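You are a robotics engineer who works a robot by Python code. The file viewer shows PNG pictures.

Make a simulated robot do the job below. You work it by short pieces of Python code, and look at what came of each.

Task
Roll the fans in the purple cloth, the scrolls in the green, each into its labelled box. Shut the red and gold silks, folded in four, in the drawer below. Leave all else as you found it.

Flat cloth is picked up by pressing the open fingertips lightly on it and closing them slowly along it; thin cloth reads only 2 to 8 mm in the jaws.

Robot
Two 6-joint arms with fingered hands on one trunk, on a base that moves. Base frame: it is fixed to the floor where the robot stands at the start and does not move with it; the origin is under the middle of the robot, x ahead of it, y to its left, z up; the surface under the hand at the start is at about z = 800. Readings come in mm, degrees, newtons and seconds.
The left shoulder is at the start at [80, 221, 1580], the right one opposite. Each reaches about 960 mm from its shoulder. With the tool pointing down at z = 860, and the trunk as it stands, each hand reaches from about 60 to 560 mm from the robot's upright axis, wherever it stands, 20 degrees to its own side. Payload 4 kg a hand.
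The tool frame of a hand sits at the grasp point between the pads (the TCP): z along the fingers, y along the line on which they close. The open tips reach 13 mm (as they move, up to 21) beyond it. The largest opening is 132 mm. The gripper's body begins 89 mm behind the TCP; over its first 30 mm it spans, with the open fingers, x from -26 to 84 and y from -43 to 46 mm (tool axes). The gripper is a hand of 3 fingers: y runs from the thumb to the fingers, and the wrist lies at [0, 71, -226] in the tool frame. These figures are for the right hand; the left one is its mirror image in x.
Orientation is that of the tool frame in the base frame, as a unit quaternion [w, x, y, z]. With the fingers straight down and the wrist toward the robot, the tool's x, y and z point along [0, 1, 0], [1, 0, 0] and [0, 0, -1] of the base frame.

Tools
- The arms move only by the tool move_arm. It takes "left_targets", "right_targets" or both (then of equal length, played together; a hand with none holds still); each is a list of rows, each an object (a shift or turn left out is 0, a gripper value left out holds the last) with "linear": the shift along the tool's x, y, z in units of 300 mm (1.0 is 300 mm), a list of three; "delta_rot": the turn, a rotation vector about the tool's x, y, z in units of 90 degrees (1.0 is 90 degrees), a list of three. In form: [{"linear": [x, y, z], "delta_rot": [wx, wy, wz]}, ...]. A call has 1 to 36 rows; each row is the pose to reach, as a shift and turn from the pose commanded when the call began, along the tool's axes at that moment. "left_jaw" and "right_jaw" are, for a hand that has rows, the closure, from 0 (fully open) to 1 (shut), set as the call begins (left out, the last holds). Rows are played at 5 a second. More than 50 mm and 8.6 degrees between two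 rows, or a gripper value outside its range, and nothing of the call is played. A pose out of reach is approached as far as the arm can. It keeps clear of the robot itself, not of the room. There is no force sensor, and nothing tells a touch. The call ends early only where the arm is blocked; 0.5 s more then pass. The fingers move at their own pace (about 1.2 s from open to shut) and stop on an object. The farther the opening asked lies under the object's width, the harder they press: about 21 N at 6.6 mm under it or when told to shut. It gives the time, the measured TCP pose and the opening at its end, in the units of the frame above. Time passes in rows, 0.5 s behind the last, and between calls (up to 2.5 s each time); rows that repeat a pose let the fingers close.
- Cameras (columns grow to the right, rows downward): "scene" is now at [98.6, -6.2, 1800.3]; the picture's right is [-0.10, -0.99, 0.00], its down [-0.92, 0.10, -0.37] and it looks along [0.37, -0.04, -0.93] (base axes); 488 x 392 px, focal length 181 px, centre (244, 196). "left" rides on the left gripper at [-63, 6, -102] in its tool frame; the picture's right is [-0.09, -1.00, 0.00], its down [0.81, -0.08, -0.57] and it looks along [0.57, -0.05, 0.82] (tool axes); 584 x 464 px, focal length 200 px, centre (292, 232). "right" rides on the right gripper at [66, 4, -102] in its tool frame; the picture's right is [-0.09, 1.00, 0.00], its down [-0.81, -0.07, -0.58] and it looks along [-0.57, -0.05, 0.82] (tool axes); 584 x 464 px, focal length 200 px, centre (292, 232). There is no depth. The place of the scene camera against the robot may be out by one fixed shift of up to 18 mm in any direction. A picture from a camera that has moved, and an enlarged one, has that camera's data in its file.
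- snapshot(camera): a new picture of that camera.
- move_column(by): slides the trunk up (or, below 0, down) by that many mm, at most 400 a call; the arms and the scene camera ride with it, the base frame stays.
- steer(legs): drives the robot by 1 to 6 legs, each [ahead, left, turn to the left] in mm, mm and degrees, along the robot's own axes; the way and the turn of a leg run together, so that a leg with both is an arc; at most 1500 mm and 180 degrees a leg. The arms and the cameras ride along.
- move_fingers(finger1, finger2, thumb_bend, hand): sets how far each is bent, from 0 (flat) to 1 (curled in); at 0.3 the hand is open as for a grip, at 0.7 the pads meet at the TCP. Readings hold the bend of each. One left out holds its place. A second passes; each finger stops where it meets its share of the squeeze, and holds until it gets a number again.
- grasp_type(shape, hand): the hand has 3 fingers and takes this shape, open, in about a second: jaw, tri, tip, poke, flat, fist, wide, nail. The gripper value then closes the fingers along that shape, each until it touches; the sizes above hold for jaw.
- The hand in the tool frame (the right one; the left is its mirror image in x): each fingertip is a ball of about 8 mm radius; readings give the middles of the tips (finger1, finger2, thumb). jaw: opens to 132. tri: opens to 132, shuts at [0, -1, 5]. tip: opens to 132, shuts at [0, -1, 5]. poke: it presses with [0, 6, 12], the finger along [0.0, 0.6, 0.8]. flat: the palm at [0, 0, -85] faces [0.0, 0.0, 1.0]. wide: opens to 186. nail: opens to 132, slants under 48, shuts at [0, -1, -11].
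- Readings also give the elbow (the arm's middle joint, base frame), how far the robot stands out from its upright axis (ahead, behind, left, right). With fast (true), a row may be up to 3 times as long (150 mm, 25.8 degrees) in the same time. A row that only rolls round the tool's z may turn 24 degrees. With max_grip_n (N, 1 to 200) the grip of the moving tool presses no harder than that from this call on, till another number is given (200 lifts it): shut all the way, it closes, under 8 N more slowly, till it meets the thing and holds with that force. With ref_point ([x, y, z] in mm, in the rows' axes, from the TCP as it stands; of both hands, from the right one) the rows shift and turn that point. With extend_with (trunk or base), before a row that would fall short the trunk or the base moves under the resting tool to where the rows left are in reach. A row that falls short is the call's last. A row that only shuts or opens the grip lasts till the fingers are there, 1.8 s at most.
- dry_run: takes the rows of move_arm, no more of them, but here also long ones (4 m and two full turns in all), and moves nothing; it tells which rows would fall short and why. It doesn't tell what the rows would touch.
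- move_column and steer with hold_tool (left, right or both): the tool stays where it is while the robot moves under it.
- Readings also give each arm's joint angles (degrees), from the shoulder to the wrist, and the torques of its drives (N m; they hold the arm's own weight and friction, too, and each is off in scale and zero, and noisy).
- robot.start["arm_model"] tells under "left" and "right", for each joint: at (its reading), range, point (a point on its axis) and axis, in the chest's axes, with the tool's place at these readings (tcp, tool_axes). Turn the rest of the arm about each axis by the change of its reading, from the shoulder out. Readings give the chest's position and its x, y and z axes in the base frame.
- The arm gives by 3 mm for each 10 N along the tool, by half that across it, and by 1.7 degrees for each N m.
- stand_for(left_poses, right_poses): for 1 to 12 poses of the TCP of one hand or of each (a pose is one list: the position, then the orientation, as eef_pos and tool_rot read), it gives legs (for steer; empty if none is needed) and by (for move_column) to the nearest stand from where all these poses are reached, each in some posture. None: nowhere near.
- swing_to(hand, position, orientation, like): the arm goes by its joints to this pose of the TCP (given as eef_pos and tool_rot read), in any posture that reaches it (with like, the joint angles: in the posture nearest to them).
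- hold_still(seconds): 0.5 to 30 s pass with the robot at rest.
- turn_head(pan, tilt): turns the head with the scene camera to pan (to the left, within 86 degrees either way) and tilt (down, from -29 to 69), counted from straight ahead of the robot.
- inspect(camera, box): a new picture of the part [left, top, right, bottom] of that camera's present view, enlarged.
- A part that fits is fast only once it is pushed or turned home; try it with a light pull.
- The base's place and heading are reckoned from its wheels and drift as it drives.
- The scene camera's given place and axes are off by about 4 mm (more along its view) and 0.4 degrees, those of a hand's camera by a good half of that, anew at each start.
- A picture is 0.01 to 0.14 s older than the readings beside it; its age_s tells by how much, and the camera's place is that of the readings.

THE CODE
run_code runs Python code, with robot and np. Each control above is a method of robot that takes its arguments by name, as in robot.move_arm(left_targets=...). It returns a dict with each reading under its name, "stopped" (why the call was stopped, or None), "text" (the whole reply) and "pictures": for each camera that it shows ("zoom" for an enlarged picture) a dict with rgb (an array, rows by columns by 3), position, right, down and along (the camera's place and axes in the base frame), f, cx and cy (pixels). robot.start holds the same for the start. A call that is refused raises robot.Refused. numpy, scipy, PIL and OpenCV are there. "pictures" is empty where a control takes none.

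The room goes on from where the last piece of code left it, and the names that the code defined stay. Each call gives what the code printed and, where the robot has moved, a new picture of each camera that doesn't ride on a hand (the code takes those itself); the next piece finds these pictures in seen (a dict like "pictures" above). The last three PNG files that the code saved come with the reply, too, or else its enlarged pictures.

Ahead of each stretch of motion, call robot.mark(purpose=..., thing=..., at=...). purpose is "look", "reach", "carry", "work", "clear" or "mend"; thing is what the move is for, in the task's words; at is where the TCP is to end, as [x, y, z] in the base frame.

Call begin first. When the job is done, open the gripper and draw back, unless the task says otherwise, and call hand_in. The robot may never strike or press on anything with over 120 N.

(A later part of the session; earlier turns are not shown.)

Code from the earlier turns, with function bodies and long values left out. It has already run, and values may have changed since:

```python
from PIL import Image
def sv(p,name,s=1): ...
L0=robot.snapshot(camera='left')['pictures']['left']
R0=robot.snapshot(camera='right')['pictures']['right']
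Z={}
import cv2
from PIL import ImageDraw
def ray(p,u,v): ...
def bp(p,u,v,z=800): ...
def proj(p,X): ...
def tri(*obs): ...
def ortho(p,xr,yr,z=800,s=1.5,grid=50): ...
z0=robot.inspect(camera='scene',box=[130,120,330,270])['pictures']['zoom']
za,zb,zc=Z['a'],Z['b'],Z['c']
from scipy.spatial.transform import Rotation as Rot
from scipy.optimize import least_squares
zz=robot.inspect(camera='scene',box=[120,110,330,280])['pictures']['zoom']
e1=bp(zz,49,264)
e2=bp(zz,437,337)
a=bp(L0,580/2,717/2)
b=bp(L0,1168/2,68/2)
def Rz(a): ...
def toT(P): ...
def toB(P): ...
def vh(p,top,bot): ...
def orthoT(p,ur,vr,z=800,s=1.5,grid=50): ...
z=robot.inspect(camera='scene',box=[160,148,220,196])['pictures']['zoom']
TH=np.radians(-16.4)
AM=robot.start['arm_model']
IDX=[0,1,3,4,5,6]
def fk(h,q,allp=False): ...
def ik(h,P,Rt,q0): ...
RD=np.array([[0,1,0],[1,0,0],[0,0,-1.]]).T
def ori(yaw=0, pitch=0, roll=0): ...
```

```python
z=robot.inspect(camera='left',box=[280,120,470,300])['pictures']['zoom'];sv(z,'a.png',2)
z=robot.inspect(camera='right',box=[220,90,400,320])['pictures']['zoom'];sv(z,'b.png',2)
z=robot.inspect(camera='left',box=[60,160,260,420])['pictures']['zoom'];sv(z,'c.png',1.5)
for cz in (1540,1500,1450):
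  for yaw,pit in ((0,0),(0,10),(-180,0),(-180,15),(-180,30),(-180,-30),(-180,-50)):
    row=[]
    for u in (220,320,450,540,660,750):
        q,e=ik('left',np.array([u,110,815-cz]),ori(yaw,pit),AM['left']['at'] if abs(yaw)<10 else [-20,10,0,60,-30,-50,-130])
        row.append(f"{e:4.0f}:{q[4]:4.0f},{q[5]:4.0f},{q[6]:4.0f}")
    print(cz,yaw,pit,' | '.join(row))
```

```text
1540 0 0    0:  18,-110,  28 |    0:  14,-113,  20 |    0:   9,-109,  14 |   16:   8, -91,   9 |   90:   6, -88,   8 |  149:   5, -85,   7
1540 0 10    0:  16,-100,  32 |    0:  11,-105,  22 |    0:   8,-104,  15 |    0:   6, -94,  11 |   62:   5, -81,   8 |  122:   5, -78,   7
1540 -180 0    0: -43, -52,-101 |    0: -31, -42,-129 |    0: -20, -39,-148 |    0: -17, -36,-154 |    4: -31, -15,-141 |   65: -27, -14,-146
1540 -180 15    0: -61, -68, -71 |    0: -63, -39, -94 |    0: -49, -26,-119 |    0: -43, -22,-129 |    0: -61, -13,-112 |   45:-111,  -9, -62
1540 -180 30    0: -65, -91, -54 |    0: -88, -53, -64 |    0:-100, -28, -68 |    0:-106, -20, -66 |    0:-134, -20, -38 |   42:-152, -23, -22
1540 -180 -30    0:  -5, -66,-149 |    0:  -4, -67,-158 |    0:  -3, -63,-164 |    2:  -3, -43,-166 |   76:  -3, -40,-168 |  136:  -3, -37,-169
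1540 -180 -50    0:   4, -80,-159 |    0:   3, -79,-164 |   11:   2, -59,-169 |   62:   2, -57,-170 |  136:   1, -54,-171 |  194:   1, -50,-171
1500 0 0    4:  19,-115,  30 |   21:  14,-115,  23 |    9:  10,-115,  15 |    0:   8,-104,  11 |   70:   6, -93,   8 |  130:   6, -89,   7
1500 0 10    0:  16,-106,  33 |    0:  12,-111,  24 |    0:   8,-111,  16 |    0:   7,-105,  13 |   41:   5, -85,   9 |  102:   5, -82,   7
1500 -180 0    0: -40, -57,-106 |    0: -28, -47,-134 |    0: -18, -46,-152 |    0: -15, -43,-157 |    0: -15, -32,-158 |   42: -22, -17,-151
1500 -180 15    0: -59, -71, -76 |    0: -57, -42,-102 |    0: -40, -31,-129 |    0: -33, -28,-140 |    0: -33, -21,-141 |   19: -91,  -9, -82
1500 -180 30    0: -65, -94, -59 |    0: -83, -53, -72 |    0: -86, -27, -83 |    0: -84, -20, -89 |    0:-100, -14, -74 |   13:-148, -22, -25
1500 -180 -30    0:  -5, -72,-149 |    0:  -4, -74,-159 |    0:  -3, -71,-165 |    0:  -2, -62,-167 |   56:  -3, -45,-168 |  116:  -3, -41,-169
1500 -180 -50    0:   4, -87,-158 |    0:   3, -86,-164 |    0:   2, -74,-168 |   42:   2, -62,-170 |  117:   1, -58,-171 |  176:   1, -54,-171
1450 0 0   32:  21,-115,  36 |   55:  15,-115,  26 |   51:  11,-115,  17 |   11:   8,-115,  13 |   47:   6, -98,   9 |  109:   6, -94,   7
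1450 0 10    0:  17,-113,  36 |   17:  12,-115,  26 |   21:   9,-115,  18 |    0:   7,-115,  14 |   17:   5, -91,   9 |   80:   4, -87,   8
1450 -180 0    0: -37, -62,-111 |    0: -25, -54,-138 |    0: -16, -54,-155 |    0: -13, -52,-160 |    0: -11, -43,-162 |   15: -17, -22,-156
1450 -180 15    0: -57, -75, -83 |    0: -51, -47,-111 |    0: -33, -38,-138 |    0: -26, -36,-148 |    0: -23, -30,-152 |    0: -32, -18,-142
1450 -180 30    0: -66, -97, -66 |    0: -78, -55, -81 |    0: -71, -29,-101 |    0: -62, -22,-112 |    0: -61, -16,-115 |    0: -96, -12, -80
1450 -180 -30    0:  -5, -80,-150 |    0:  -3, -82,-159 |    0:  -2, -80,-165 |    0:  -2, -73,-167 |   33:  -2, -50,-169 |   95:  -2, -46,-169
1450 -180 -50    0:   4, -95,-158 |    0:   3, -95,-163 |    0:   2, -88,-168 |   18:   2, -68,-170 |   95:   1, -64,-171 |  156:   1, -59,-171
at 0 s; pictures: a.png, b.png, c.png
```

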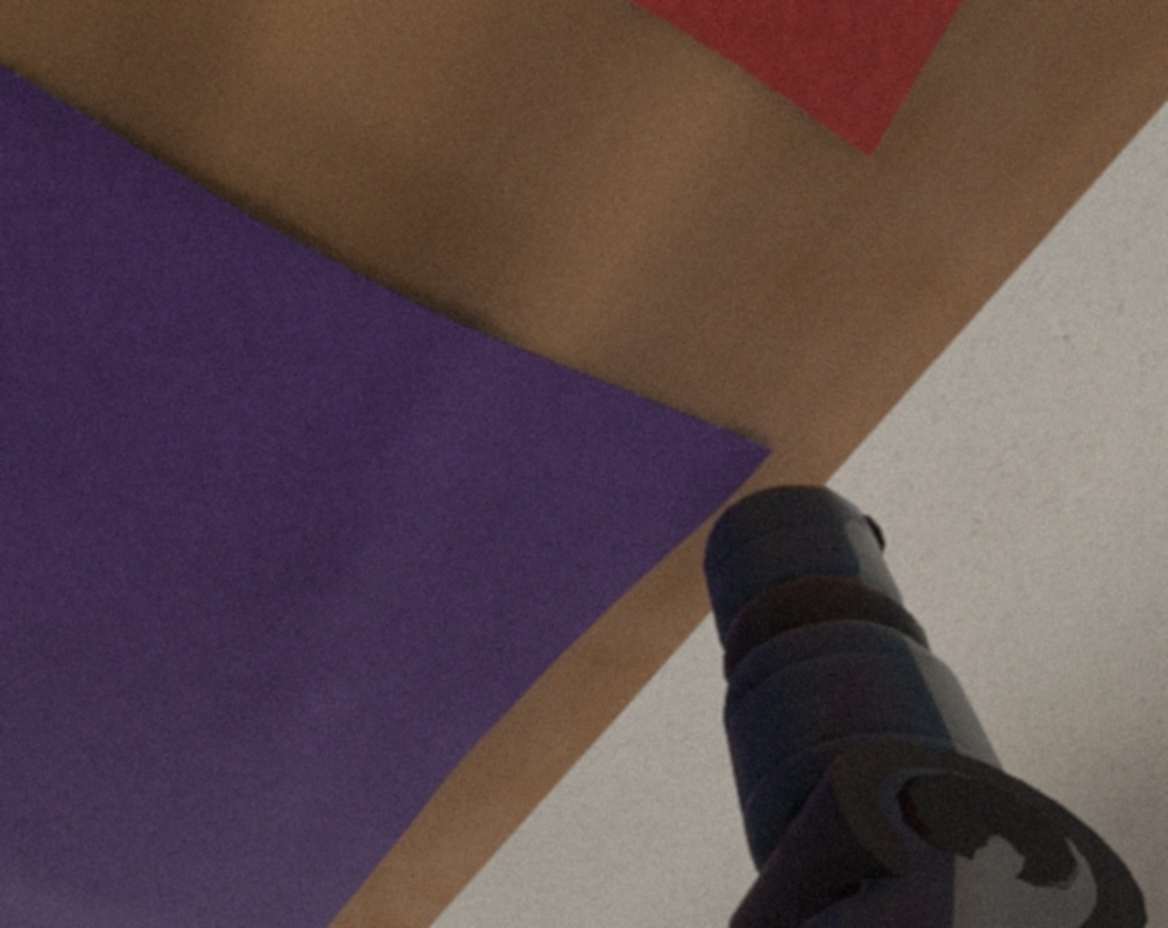

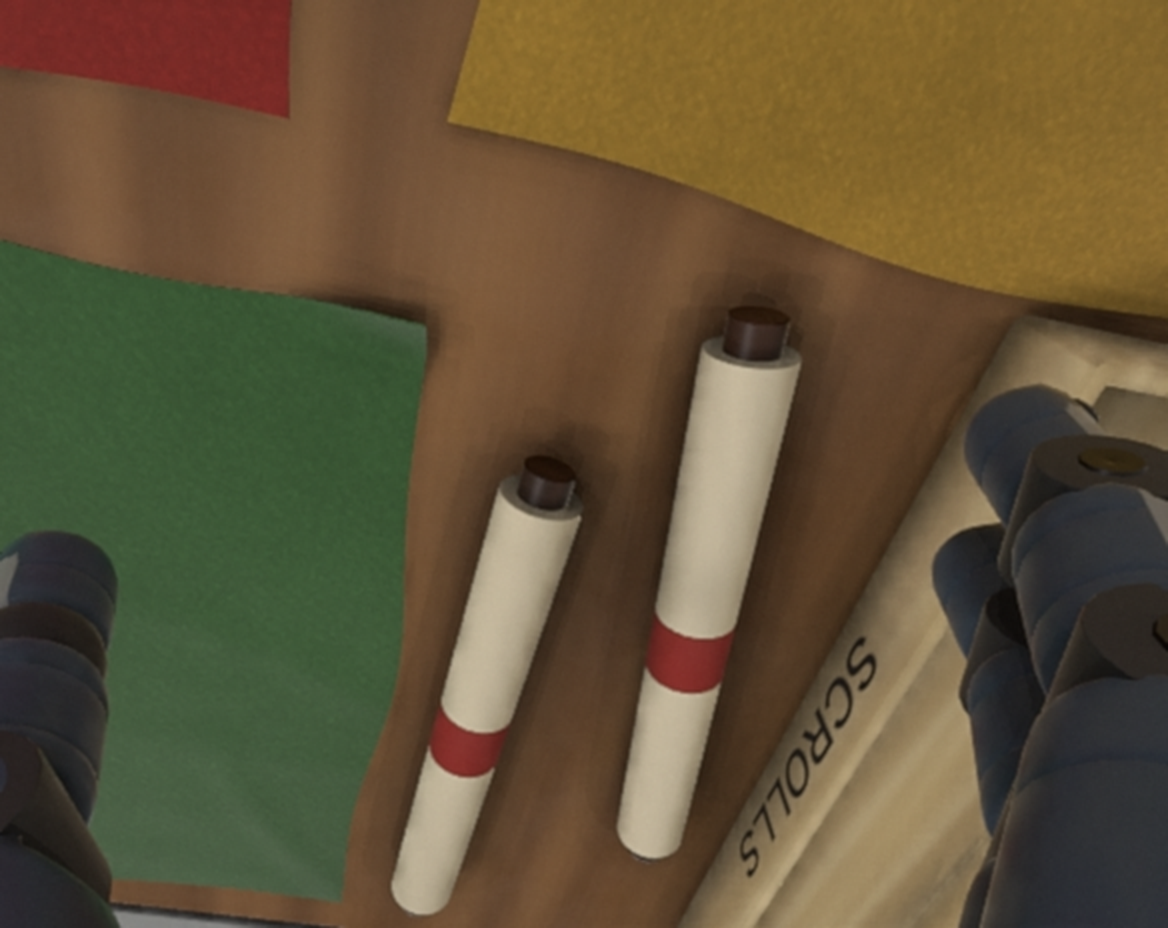

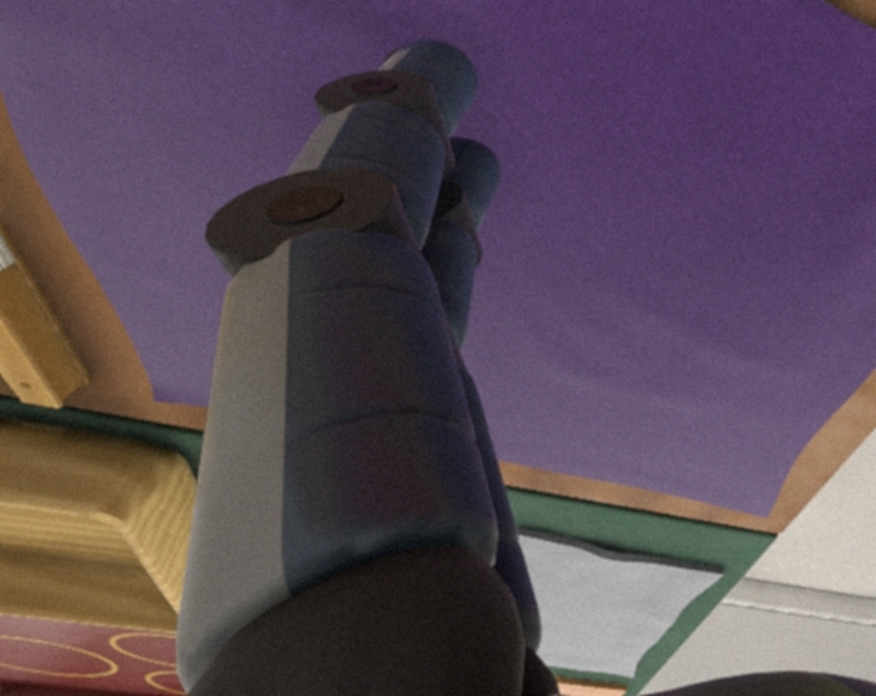

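```python
from scipy.spatial.transform import Slerp
S={'last':robot.start}; CMD={}; TIPS=[]
def q2R(q): return Rot.from_quat([q[1],q[2],q[3],q[0]]).as_matrix()
def sync(r,hs=('left','right')):
    for h in hs: CMD[h]=(np.array(r[h+'_eef_pos'],float),q2R(r[h+'_tool_rot']))
sync(robot.start)
def toTf(P): return np.asarray(P,float)@Rz(TH)
def curT(h): return toTf(CMD[h][0]),Rz(TH).T@CMD[h][1]
def dense(h,wps,rad):
    P0,R0_=curT(h); Ps=[P0]+[np.array(w[0],float) for w in wps]; Rs=[R0_]
    for w in wps: Rs.append(Rs[-1] if len(w)<2 or w[1] is None else w[1])
    return np.array(Ps),Rot.from_matrix(np.array(Rs))
def plan(paths,v=200,w=38,rad=30,acc=500,hold=0):
    """paths: {hand:[(posT,oriT),...]} with equal counts; corners are rounded; returns rows per hand"""
    D={h:dense(h,p,rad) for h,p in paths.items()}; n=len(next(iter(paths.values())))
    seg=np.array([max(max(np.linalg.norm(P[i+1]-P[i]),np.degrees((R[i+1]*R[i].inv()).magnitude())*v/w) for P,R in D.values()) for i in range(n)])+1e-3
    cs=np.r_[0,np.cumsum(seg)];L=cs[-1]
    vv=min(v,np.sqrt(L*acc));ta=vv/acc;T=L/vv+ta;N=max(1,int(np.ceil(T/.2)));ts=np.arange(1,N+1)/N*T
    ss=np.where(ts<ta,.5*acc*ts**2,np.where(ts>T-ta,L-.5*acc*(T-ts)**2,vv*(ts-ta/2))).clip(0,L)
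    out={};poses={}
    for h,(P,R) in D.items():
        lin=lambda s:np.array([np.interp(s,cs,P[:,k]) for k in range(3)])
        sl=Slerp(cs,R);rows=[];ps=[];P0,R0_=P[0],R[0].as_matrix()
        for s in ss:
            p=lin(s)
            for i in range(1,n):
                r=min(rad,seg[i-1]/2,seg[i]/2)
                if abs(s-cs[i])<r:
                    t=(s-cs[i]+r)/(2*r);p=(1-t)**2*lin(cs[i]-r)+2*t*(1-t)*P[i]+t*t*lin(cs[i]+r)
            Rm=sl(s).as_matrix();ps.append((p,Rm))
            rows.append(dict(linear=(R0_.T@(p-P0)/300).tolist(),delta_rot=(Rot.from_matrix(R0_.T@Rm).as_rotvec()/(np.pi/2)).tolist()))
        out[h]=rows+[rows[-1]]*hold;poses[h]=ps
    return out,poses
def J(mm): return float(np.clip(1-mm/132,0,1))
def show(r,hs=('left','right')):
    for h in hs:
        print(h,'T',toT(r[h+'_eef_pos']),'cmd',curT(h)[0].round(1),'gap',r[h+'_finger_gap'],'tips',r[h+'_fingertips'],'q',r[h+'_joint angles'],'tq',r[h+'_joint torques'])
    print('t',r['time'],'stopped',r['stopped'],'chest',r['chest position'][2])
def go(left=None,right=None,lo=None,ro=None,force=None,dry=False,quiet=False,**k):
    paths={h:p for h,p in(('left',left),('right',right)) if p is not None}
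    rows,poses=plan(paths,**k);a={h+'_targets':x for h,x in rows.items()}
    if dry:
        r=robot.dry_run(**a);print(len(next(iter(rows.values()))),'rows',r['text']);return r
    if lo is not None:a['left_jaw']=J(lo)
    if ro is not None:a['right_jaw']=J(ro)
    if force is not None:a['max_grip_n']=force
    r=robot.move_arm(**a);S['last']=r
    for h in paths:
        p,Rm=poses[h][-1];CMD[h]=(toB(p),Rz(TH)@Rm);TIPS.append((h,r[h+'_shape'],r[h+'_finger_gap'],r[h+'_fingertips']))
    if r['stopped']: print(r['text']);sync(r,paths.keys());raise RuntimeError('stopped')
    if not quiet: show(r,paths.keys())
    return r
def mark(p,t,at): robot.mark(purpose=p,thing=t,at=[float(x) for x in toB(at).round(0)])
def snap(c): return robot.snapshot(camera=c)['pictures'][c]
def zoomT(ur,vr,z=800,cam='scene'):
    p=snap(cam);uv=proj(p,[toB([u,v,z]) for u in ur for v in vr]);H,W=p['rgb'].shape[:2]
    b=[max(0,int(uv[:,0].min())),max(0,int(uv[:,1].min())),min(W,int(uv[:,0].max())+1),min(H,int(uv[:,1].max())+1)]
    return robot.inspect(camera=cam,box=b)['pictures']['zoom']
print(curT('left')[0],curT('right')[0])
PL=toTf([420,230,950]);PR=toTf([400,-250,950])
first=dict(left=[((curT('left')[0]+PL)/2,ori(16.4-75)),(PL,ori(16.4-150))],right=[((curT('right')[0]+PR)/2,ori(16.4+75)),(PR,ori(16.4+150))])
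go(dry=True,w=41,**first)
for cz in (1420,1400):
    print([ik('left',np.array([u,v,815-cz]),ori(-180),[-20,10,0,60,-30,-50,-130]) for u,v in((240,110),(550,130),(767,-10))])
```

```text
[331.84620113 361.81474375 849.1       ] [565.80426208   7.14051898 923.        ]
21 rows right hand would fall short: row 2, 3, 4, 5, 6, 7, 8, 9, 10, 11, 12, 13 (row 2: joint 5 at its end (1 is at the shoulder); short by 8.0 mm and 6.0 degrees; another posture of the arm reaches the last pose; with extend_with the robot looks for a place from which the rows are in reach)
left fingertips at the last pose, as now bent (base frame): [[349.0, 203.0, 946.0], [361.0, 182.0, 946.0], [484.0, 267.0, 947.0]]
right fingertips at the last pose, as now bent (base frame): [[329.0, -224.0, 946.0], [341.0, -203.0, 946.0], [464.0, -288.0, 947.0]]
[(array([ -50.,  -37.,    0.,  124.,  -33.,  -63., -121.]), 0.0), (array([ -13.,    5.,    0.,   90.,  -10.,  -56., -165.]), 0.0), (array([ -20.,   53.,    0.,   12.,  -28.,  -27., -139.]), 37.3)]
[(array([ -50.,  -37.,    0.,  127.,  -33.,  -66., -123.]), 0.0), (array([ -13.,    5.,    0.,   93.,   -9.,  -59., -165.]), 0.0), (array([ -20.,   55.,    0.,   12.,  -26.,  -29., -141.]), 28.5)]
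at 0 s; pictures: scene
```

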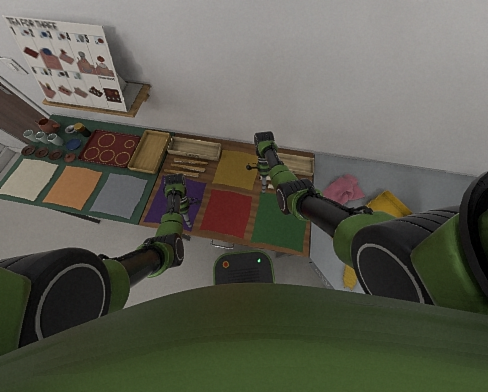

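```python
PL=toTf([420,230,930]);PR=toTf([400,-250,930])
first=dict(left=[((curT('left')[0]+PL)/2,ori(16.4-75)),(PL,ori(16.4-150))],right=[((curT('right')[0]+PR)/2-[0,0,15],ori(16.4+70,14)),(PR,ori(16.4+150))])
r=go(dry=True,w=41,**first)
if 'fall short' not in r['text']:
    mark('reach','fans',PL)
    go(w=41,lo=36,**first)
```

```text
22 rows right hand would fall short: row 2, 3, 4, 5 (row 2: joint 5 at its end (1 is at the shoulder); short by 6.0 mm and 5.0 degrees; another posture of the arm reaches the last pose; with extend_with the robot looks for a place from which the rows are in reach)
left fingertips at the last pose, as now bent (base frame): [[349.0, 203.0, 926.0], [361.0, 182.0, 926.0], [484.0, 267.0, 927.0]]
right fingertips at the last pose, as now bent (base frame): [[329.0, -224.0, 926.0], [341.0, -203.0, 926.0], [464.0, -288.0, 927.0]]
at 0 s; pictures: scene
```

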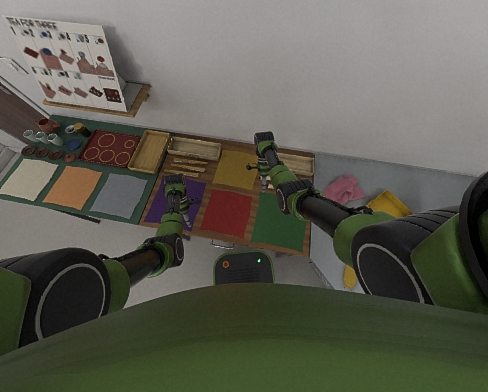

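```python
l0=curT('left')[0];r0=curT('right')[0]
first=dict(left=[(l0+(PL-l0)*.15,ori(16.4-22)),((l0+PL)/2,ori(16.4-75)),(PL,ori(16.4-150))],
 right=[(r0+(PR-r0)*.08-[0,0,12],ori(16.4+16,13)),((r0+PR)/2-[0,0,20],ori(16.4+72,16)),(PR,ori(16.4+150))])
r=go(dry=True,w=41,**first)
if 'fall short' not in r['text']:
    mark('reach','fans',PL)
    go(w=41,lo=36,**first)
    print(robot.stand_for.__doc__)
```

```text
22 rows every row is in reach
left fingertips at the last pose, as now bent (base frame): [[349.0, 203.0, 926.0], [361.0, 182.0, 926.0], [484.0, 267.0, 927.0]]
right fingertips at the last pose, as now bent (base frame): [[329.0, -224.0, 926.0], [341.0, -203.0, 926.0], [464.0, -288.0, 927.0]]
left T [337.3 338.2 930.6] cmd [338.  339.2 930. ] gap 34.3 tips [[-12.4, 25.1, 5.6], [12.1, 25.2, 4.9], [0.1, -26.6, 3.7]] q [-5.8, -15.2, 0.0, 102.8, -27.1, -56.6, -135.3] tq [-0.21, 4.09, 0.37, 6.94, -0.18, 0.25, -0.02]
right T [ 453.4 -127.7  930.7] cmd [ 454.3 -126.9  930. ] gap 131.9 tips [[11.8, 74.2, 4.4], [-11.8, 73.7, 4.5], [-0.4, -74.8, 4.0]] q [-1.3, -18.5, 0.0, 105.5, -24.4, -53.8, -140.2] tq [-1.66, 3.15, -0.47, 7.32, -0.23, 0.21, -0.08]
t 5.8 stopped None chest 1580.3
None
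at 6 s; pictures: scene
```

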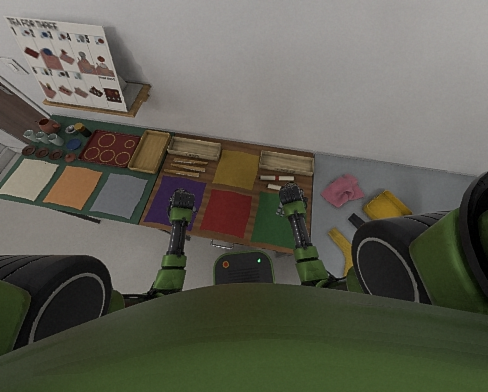

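```python
A0=zoomT((200,880),(-320,650)); orthoT(A0,(150,900),(-400,700),s=1.2).save('o.png')
A1=zoomT((520,860),(-320,60)); orthoT(A1,(500,860),(-340,80),z=812,s=2.5,grid=20).save('o1.png')
print(S['last']['robot x, y, heading'])
def drive(u,v,head=None):
    x,y,hd=S['last']['robot x, y, heading'];hd=np.radians(hd);dth=(TH if head is None else head)-hd
    d=Rz(hd).T@(toB([u,v,0])-[x,y,0]);k=np.sinc(dth/2/np.pi)
    a=Rz(-dth/2)@d/k
    r=robot.steer(legs=[[float(a[0]),float(a[1]),float(np.degrees(dth))]]);S['last']=r;sync(r)
    print(r['stopped'],r['robot x, y, heading'],toT([*r['robot x, y, heading'][:2],0]));show(r);return r
mark('reach','fans',(420,700,930))
drive(-4,476)
r=robot.move_column(by=-170,hold_tool='both');S['last']=r;sync(r);print(r['text'])
```

```text
[1.4, -3.0, 0.0]
stopped in leg 1: the robot was blocked (the scanner: something stands in the base's way); the commanded pose is now the measured one [125.0, 446.0, -16.0] [ -6.  463.1   0. ]
left T [407.  693.6 930.6] cmd [407.  693.6 930.6] gap 34.3 tips [[-12.4, 25.1, 5.6], [12.1, 25.2, 4.9], [0.1, -26.6, 3.7]] q [-5.7, -15.2, 0.0, 102.9, -27.1, -56.6, -135.3] tq [-0.34, 4.34, 0.14, 7.15, -0.25, 0.26, -0.04]
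right T [391.7 213.6 930.9] cmd [391.7 213.6 930.9] gap 131.9 tips [[11.8, 74.2, 4.4], [-11.8, 73.7, 4.5], [-0.4, -74.8, 4.0]] q [-1.3, -18.5, 0.0, 105.5, -24.4, -53.8, -140.2] tq [-1.49, 3.65, -0.4, 7.45, -0.34, 0.31, -0.05]
t 13.1 stopped stopped in leg 1: the robot was blocked (the scanner: something stands in the base's way); the commanded pose is now the measured one chest 1580.3
time: 16.2
left_eef_pos: [586.5, 550.7, 931.4]
left_tool_rot: [-0.001, 0.79, -0.613, -0.001]
left_finger_gap: 34.3
left_shape: jaw
left_bend: [0.59, 0.59, 0.6]
left_fingertips: [[-12.4, 25.1, 5.6], [12.1, 25.2, 4.9], [0.1, -26.6, 3.7]]
left_joint angles: [-5.7, -12.4, 0.0, 129.4, -22.5, -83.3, -148.3]
left_joint torques: [0.4, 5.55, 0.38, 6.99, -0.16, 0.31, -0.12]
left_elbow: [217.0, 651.0, 1036.0]
right_eef_pos: [436.2, 94.3, 931.1]
right_tool_rot: [0.0, -0.377, 0.926, -0.001]
right_finger_gap: 131.9
right_shape: jaw
right_bend: [0.3, 0.3, 0.3]
right_fingertips: [[11.8, 74.2, 4.4], [-11.8, 73.7, 4.5], [-0.4, -74.8, 4.0]]
right_joint angles: [-1.3, -16.0, 0.0, 132.4, -19.7, -81.1, -152.0]
right_joint torques: [-1.63, 4.64, -0.36, 7.04, -0.29, 0.31, -0.05]
right_elbow: [72.0, 227.0, 1040.0]
trunk travel left (down, up): [-663.0, 177.0]
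robot x, y, heading: [125.0, 446.0, -16.0]
stands out: [480.0, 290.0, 310.0, 330.0]
chest position: [122.2, 443.6, 1410.3]
chest axes: [[0.9621, -0.2728, -0.0011], [0.2728, 0.9621, 0.0], [0.0011, -0.0003, 1.0]]
head pan, tilt: [-6.0, 67.9]
at 16 s; pictures: scene, o.png, o1.png
```

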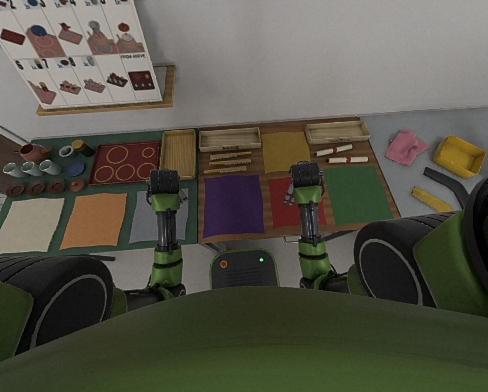

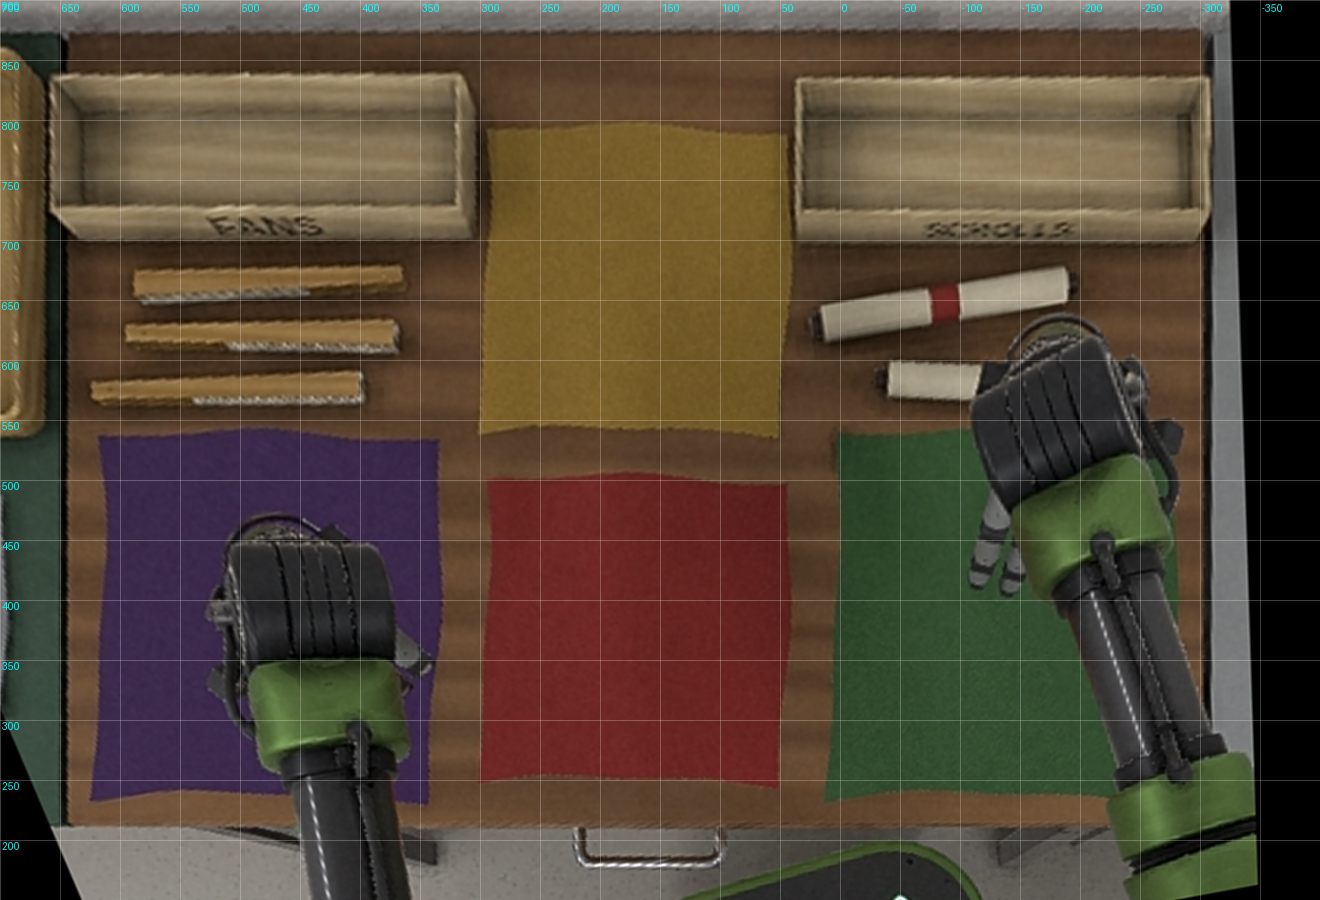

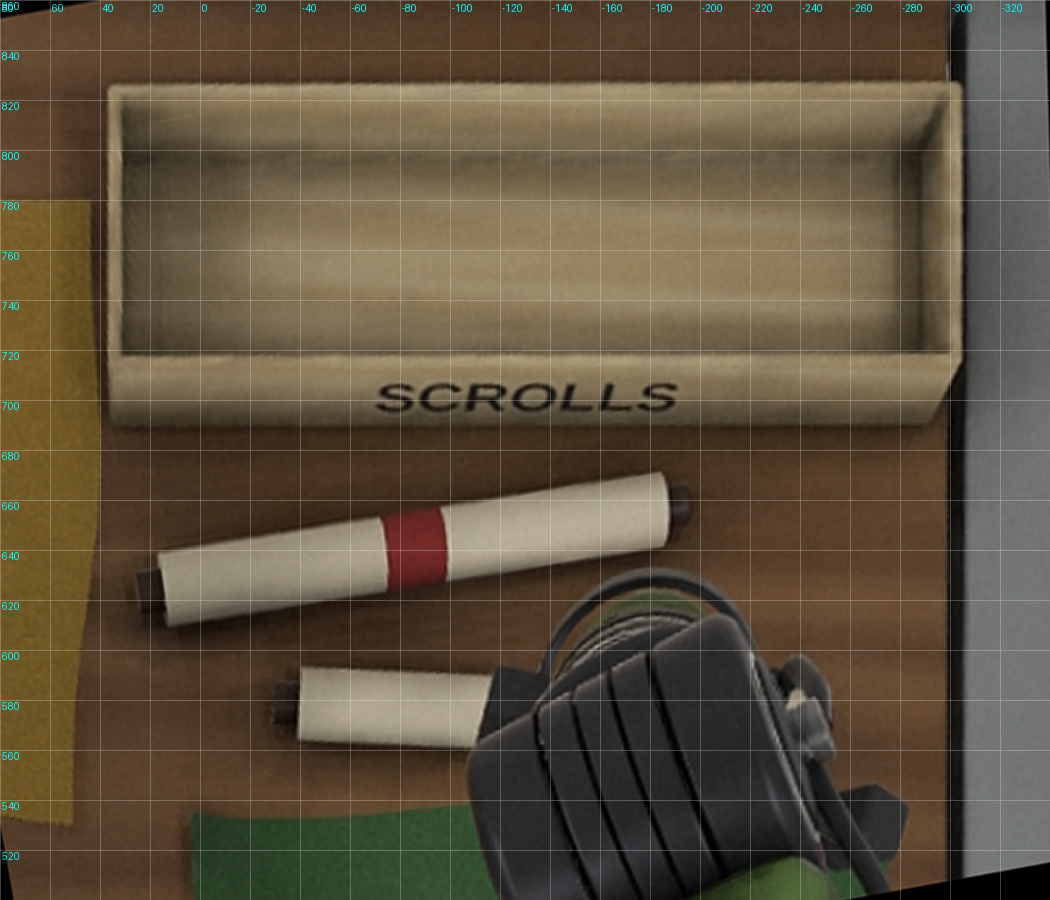

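```python
B0=zoomT((540,830),(290,650)); orthoT(B0,(520,840),(280,660),z=815,s=3,grid=20).save('o.png')
B1=zoomT((200,560),(300,660)); orthoT(B1,(200,580),(300,660),z=801,s=2.5,grid=20).save('o1.png')
L1=snap('left');sv(L1,'l.png',2)
```

```text
at 16 s; pictures: o.png, o1.png, l.png
```

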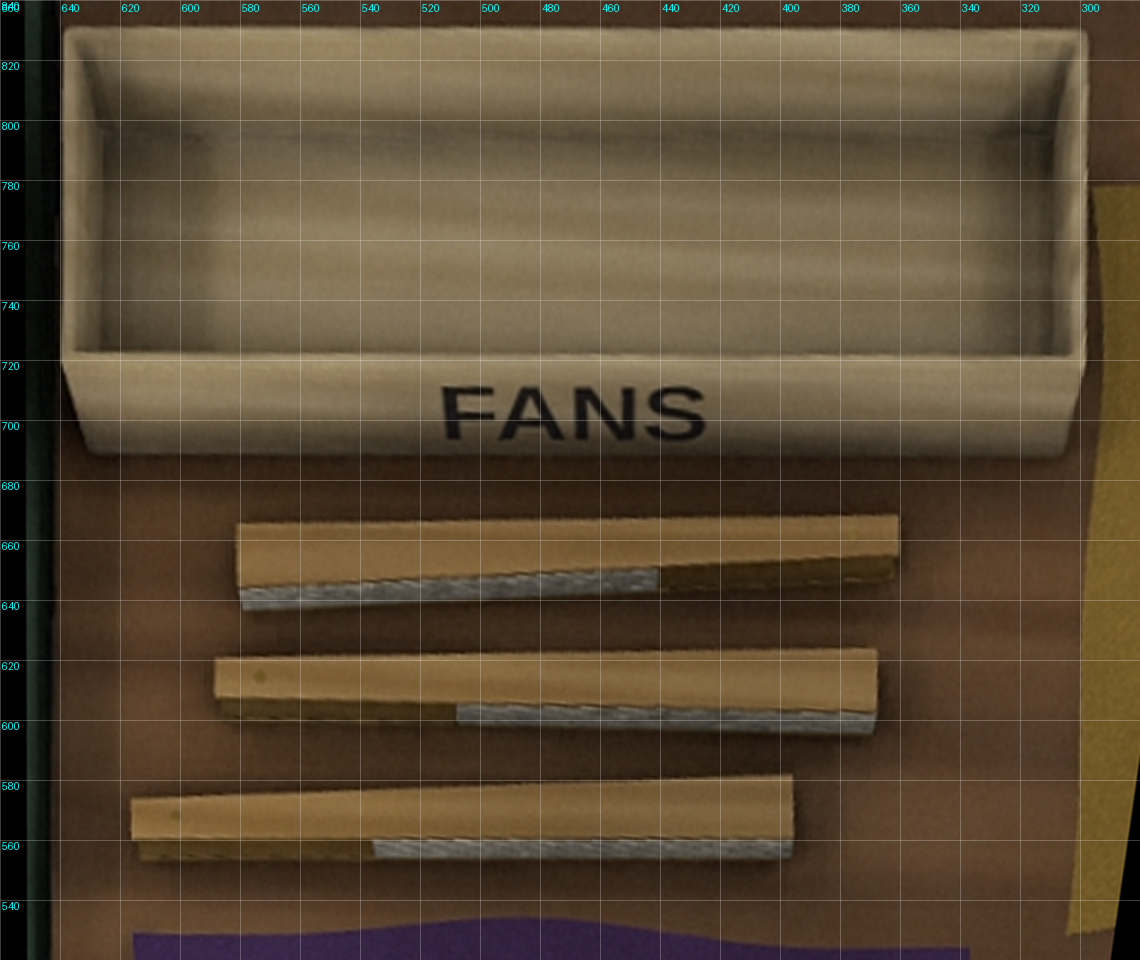

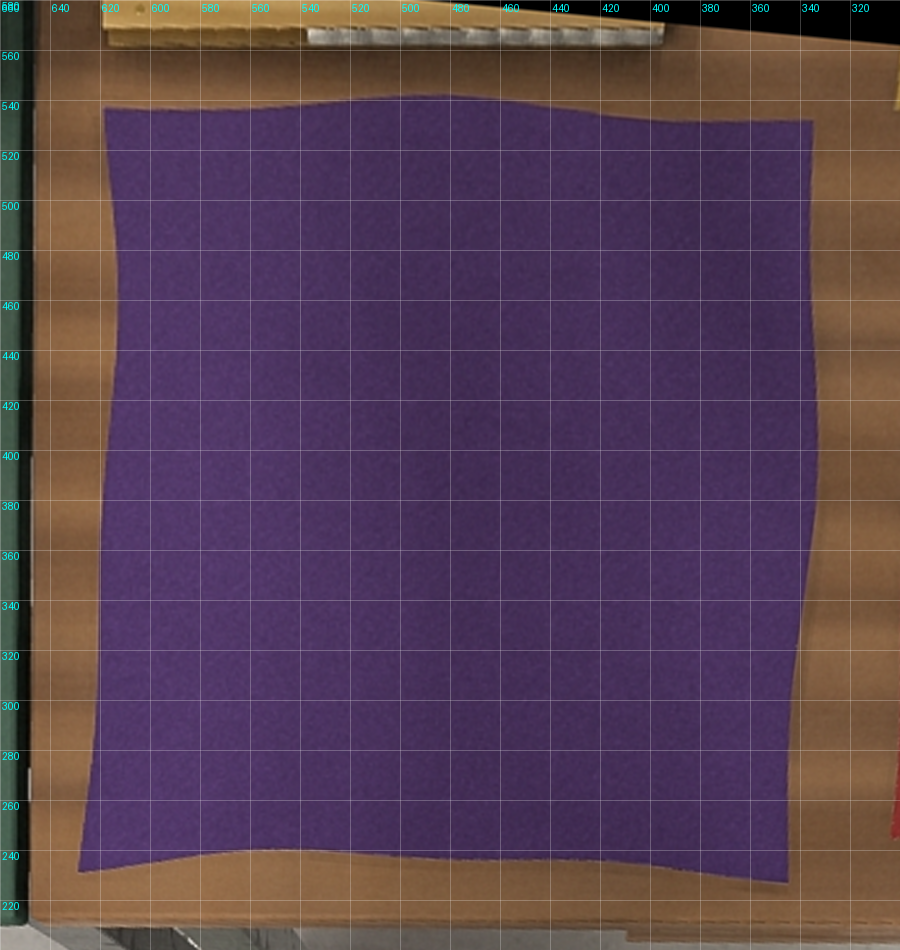

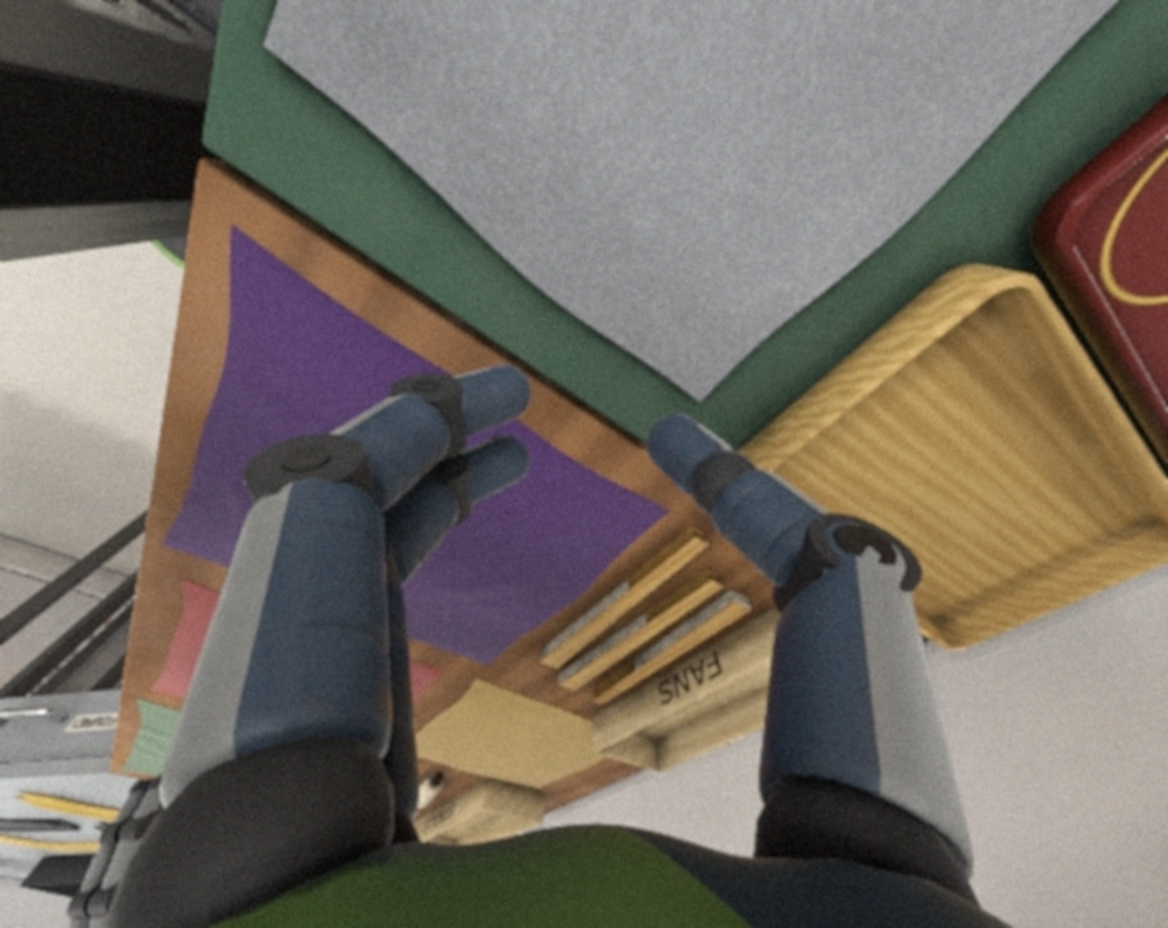

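```python
def tool_pt(p,h,u,v,x):
    P,R=CMD[h];o,d=ray(p,u,v);o=R.T@(o-P);d=R.T@d;return (o+d*(x-o[0])/d[0]).round(1)
for n,(u,v),x in [('PIP',(305,460),-23),('PIPouter',(247,472),-23),('DIP',(425,383),-21),('DIPouter',(392,388),-21),('tip',(503,393),-12),('thumbtip',(676,441),0),('thPIP',(862,543),-11),('thPIPouter',(921,575),-11),('thDIP',(722,470),-8)]:
    print(n,tool_pt(L1,'left',u/2,v/2,x))
def sp(p,u,v,z=801): 
    a=proj(p,toB([u,v,z]));return (p,a[0],a[1])
for n,s,l in [('NL',(231.2,628.6),(231,225)),('FL',(536.8,618.4),(668,511)),('FR',(531.6,335),(487,663)),('NR',(227,345),(165,546))]:
    X,e=tri(sp(B1,*s),(L1,l[0]/2,l[1]/2));print(n,s,toT(bp(L1,l[0]/2,l[1]/2,801)),toT(X),e)
orthoT(L1,(520,840),(280,660),z=815,s=3,grid=20).save('o.png')
```

```text
PIP [-23.   48.5 -49.4]
PIPouter [-23.   54.8 -53.4]
DIP [-21.   41.4 -13.4]
DIPouter [-21.   47.5 -17.5]
tip [-12.   26.    3.2]
thumbtip [  0.  -27.3   4.3]
thPIP [-11.  -51.6 -47.4]
thPIPouter [-11.  -58.4 -54.6]
thDIP [ -8.  -32.1 -21.5]
NL (231.2, 628.6) [236.1 627.  801. ] [233.2 627.5 798.7] [2.3, 2.3]
FL (536.8, 618.4) [543.2 615.  801. ] [536.3 618.2 806.5] [2.3, 2.3]
FR (531.6, 335) [534.4 337.7 801. ] [534.3 334.8 798.8] [1.4, 1.4]
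NR (227, 345) [233.3 343.1 801. ] [230.2 343.5 799.8] [3.2, 3.2]
at 16 s; pictures: o.png
```

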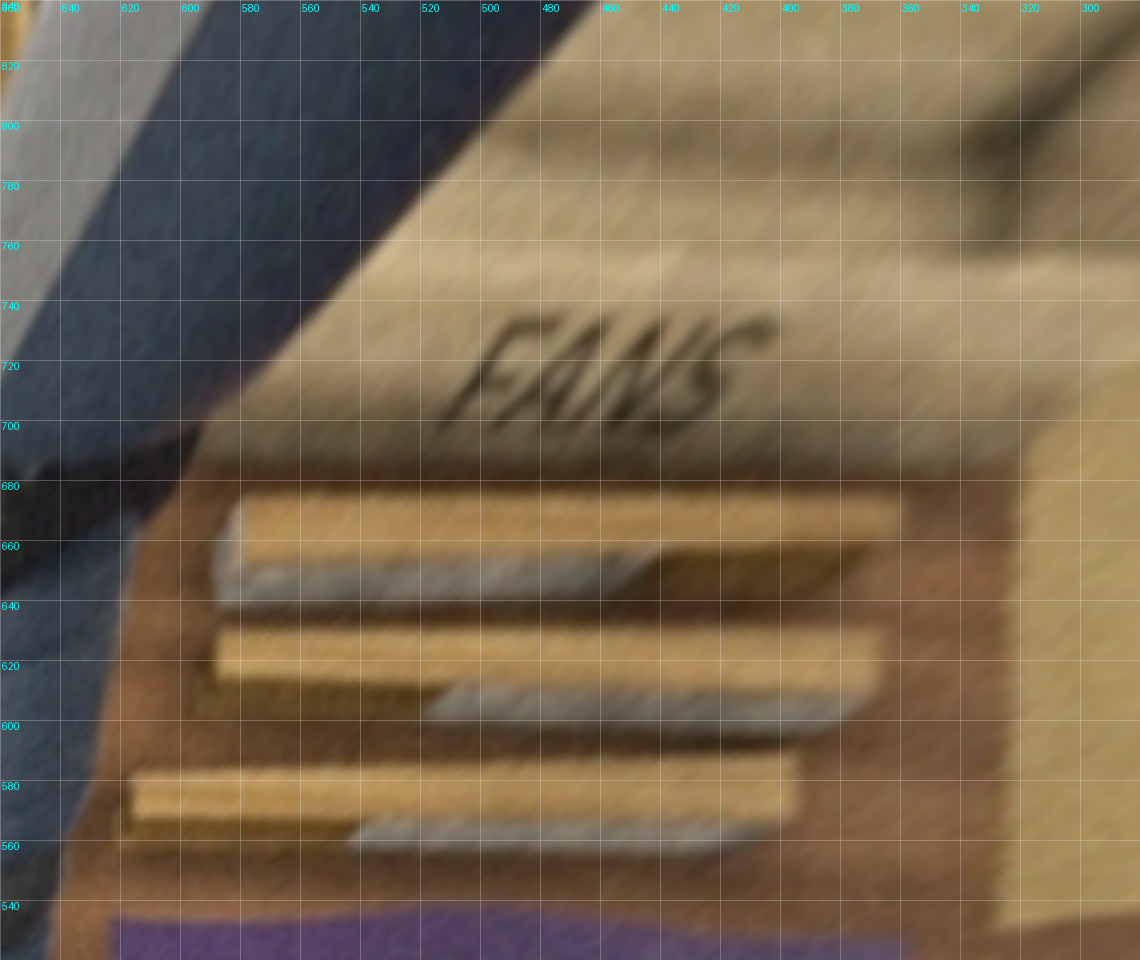

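```python
mark('reach','fans',(573,506,815))
go(left=[((530,560,900),ori(-170)),((573,506,852),ori(-179))],lo=30)
L2=snap('left');sv(L2,'l.png',2)
orthoT(L2,(520,720),(340,660),z=815,s=3.5,grid=20).save('o.png')
```

```text
left T [572.6 505.2 851. ] cmd [573. 506. 852.] gap 29.2 tips [[-12.2, 23.2, 4.9], [11.7, 23.4, 5.3], [0.4, -23.9, 4.1]] q [-23.0, 13.5, 0.0, 86.7, -16.9, -63.7, -154.0] tq [-0.28, 14.21, 0.42, 7.66, -0.15, 0.44, -0.03]
t 18.6 stopped None chest 1410.4
at 19 s; pictures: scene, l.png, o.png
```

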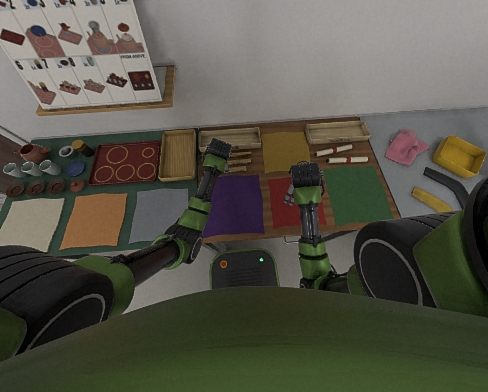

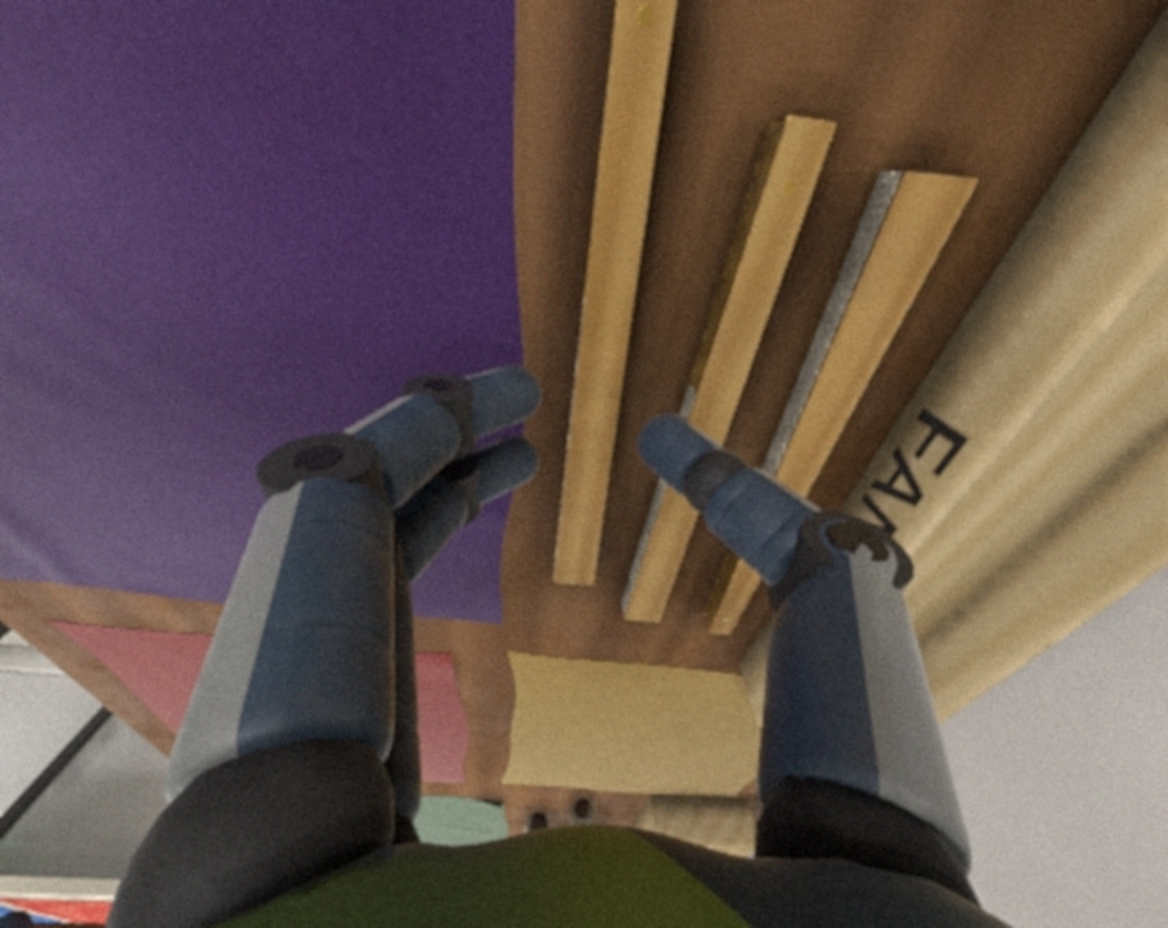

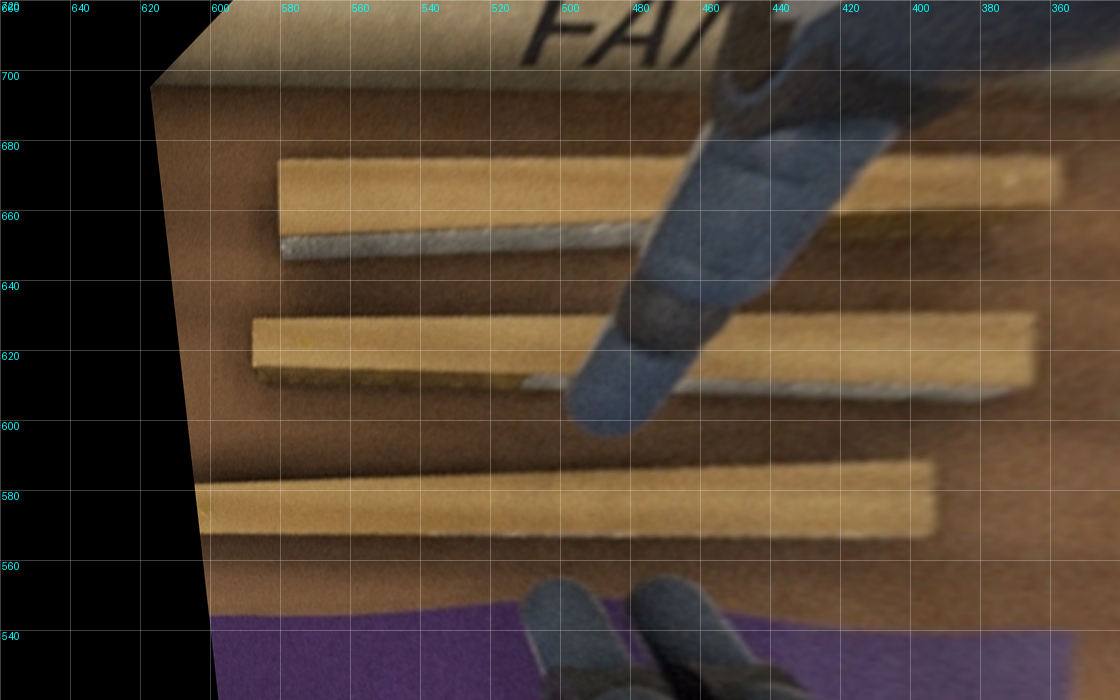

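```python
go(left=[((575,506,816),None)],v=100)
r=go(left=[((575.5,506,816),None)],lo=0,force=10,hold=2)
sv(snap('left'),'l.png',1.5)
if 12<r['left_finger_gap']<22:
    mark('carry','fans',(577,474,816))
    go(left=[((576,503,820),None),((577,477,820),ori(-180)),((577,474,816),ori(-180))],v=100,rad=4)
```

```text
left T [575.1 505.5 815.7] cmd [575. 506. 816.] gap 29.2 tips [[-12.2, 23.2, 4.9], [11.7, 23.4, 5.3], [0.4, -23.9, 4.1]] q [-22.9, 13.7, 0.0, 80.5, -17.8, -57.9, -152.1] tq [-0.02, 14.02, 0.42, 7.14, -0.21, 0.44, -0.01]
t 19.5 stopped None chest 1410.4
left T [575.5 506.1 815.1] cmd [575.5 506.  816. ] gap 13.9 tips [[-11.6, 13.2, 5.8], [12.0, 13.7, 5.2], [0.0, -16.2, 4.0]] q [-22.8, 13.7, 0.0, 80.3, -17.7, -57.7, -152.1] tq [0.0, 14.46, 0.33, 7.06, -0.11, 0.39, -0.03]
t 21.0 stopped None chest 1410.4
left T [577.4 473.6 815.5] cmd [577. 474. 816.] gap 13.9 tips [[-11.6, 13.2, 5.8], [12.0, 13.7, 5.2], [0.0, -16.2, 4.0]] q [-26.1, 16.1, 0.0, 77.2, -19.5, -57.7, -149.2] tq [-0.92, 15.89, 0.52, 7.31, -0.22, 0.48, 0.04]
t 22.0 stopped None chest 1410.4
at 22 s; pictures: scene, l.png
```

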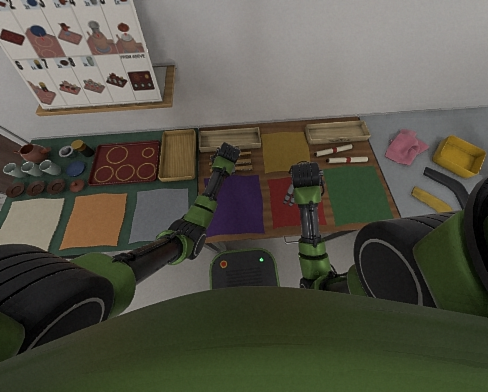

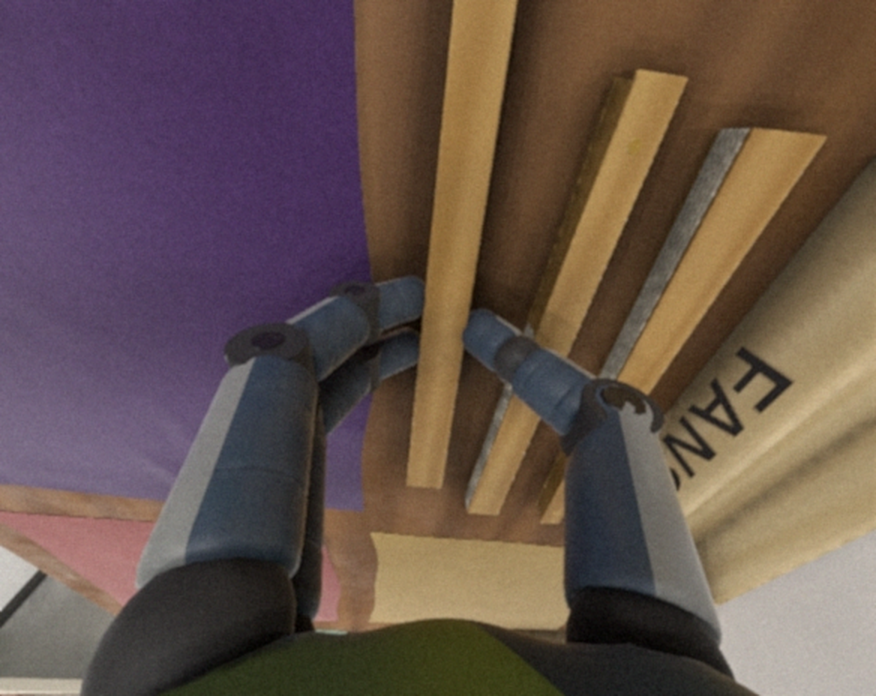

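```python
L3=snap('left')
mark('reach','fans',(621.5,473,815))
go(left=[((577,474,817),None),((577,474,840),None)],lo=27,v=50,quiet=True)
go(left=[((615,473,850),None),((621.5,473,845),None)],lo=120,v=60)
L4=snap('left');sv(L4,'l.png',1.5)
orthoT(L4,(520,720),(340,660),z=816,s=3.5,grid=20).save('o.png')
```

```text
left T [620.9 472.6 843.8] cmd [621.5 473.  845. ] gap 118.7 tips [[-12.1, 67.9, 4.8], [12.8, 67.2, 5.9], [0.2, -68.8, 4.3]] q [-24.1, 22.7, 0.0, 72.2, -17.8, -58.7, -152.0] tq [-0.11, 17.12, 0.18, 7.87, -0.2, 0.42, -0.03]
t 24.5 stopped None chest 1410.4
at 25 s; pictures: scene, l.png, o.png
```

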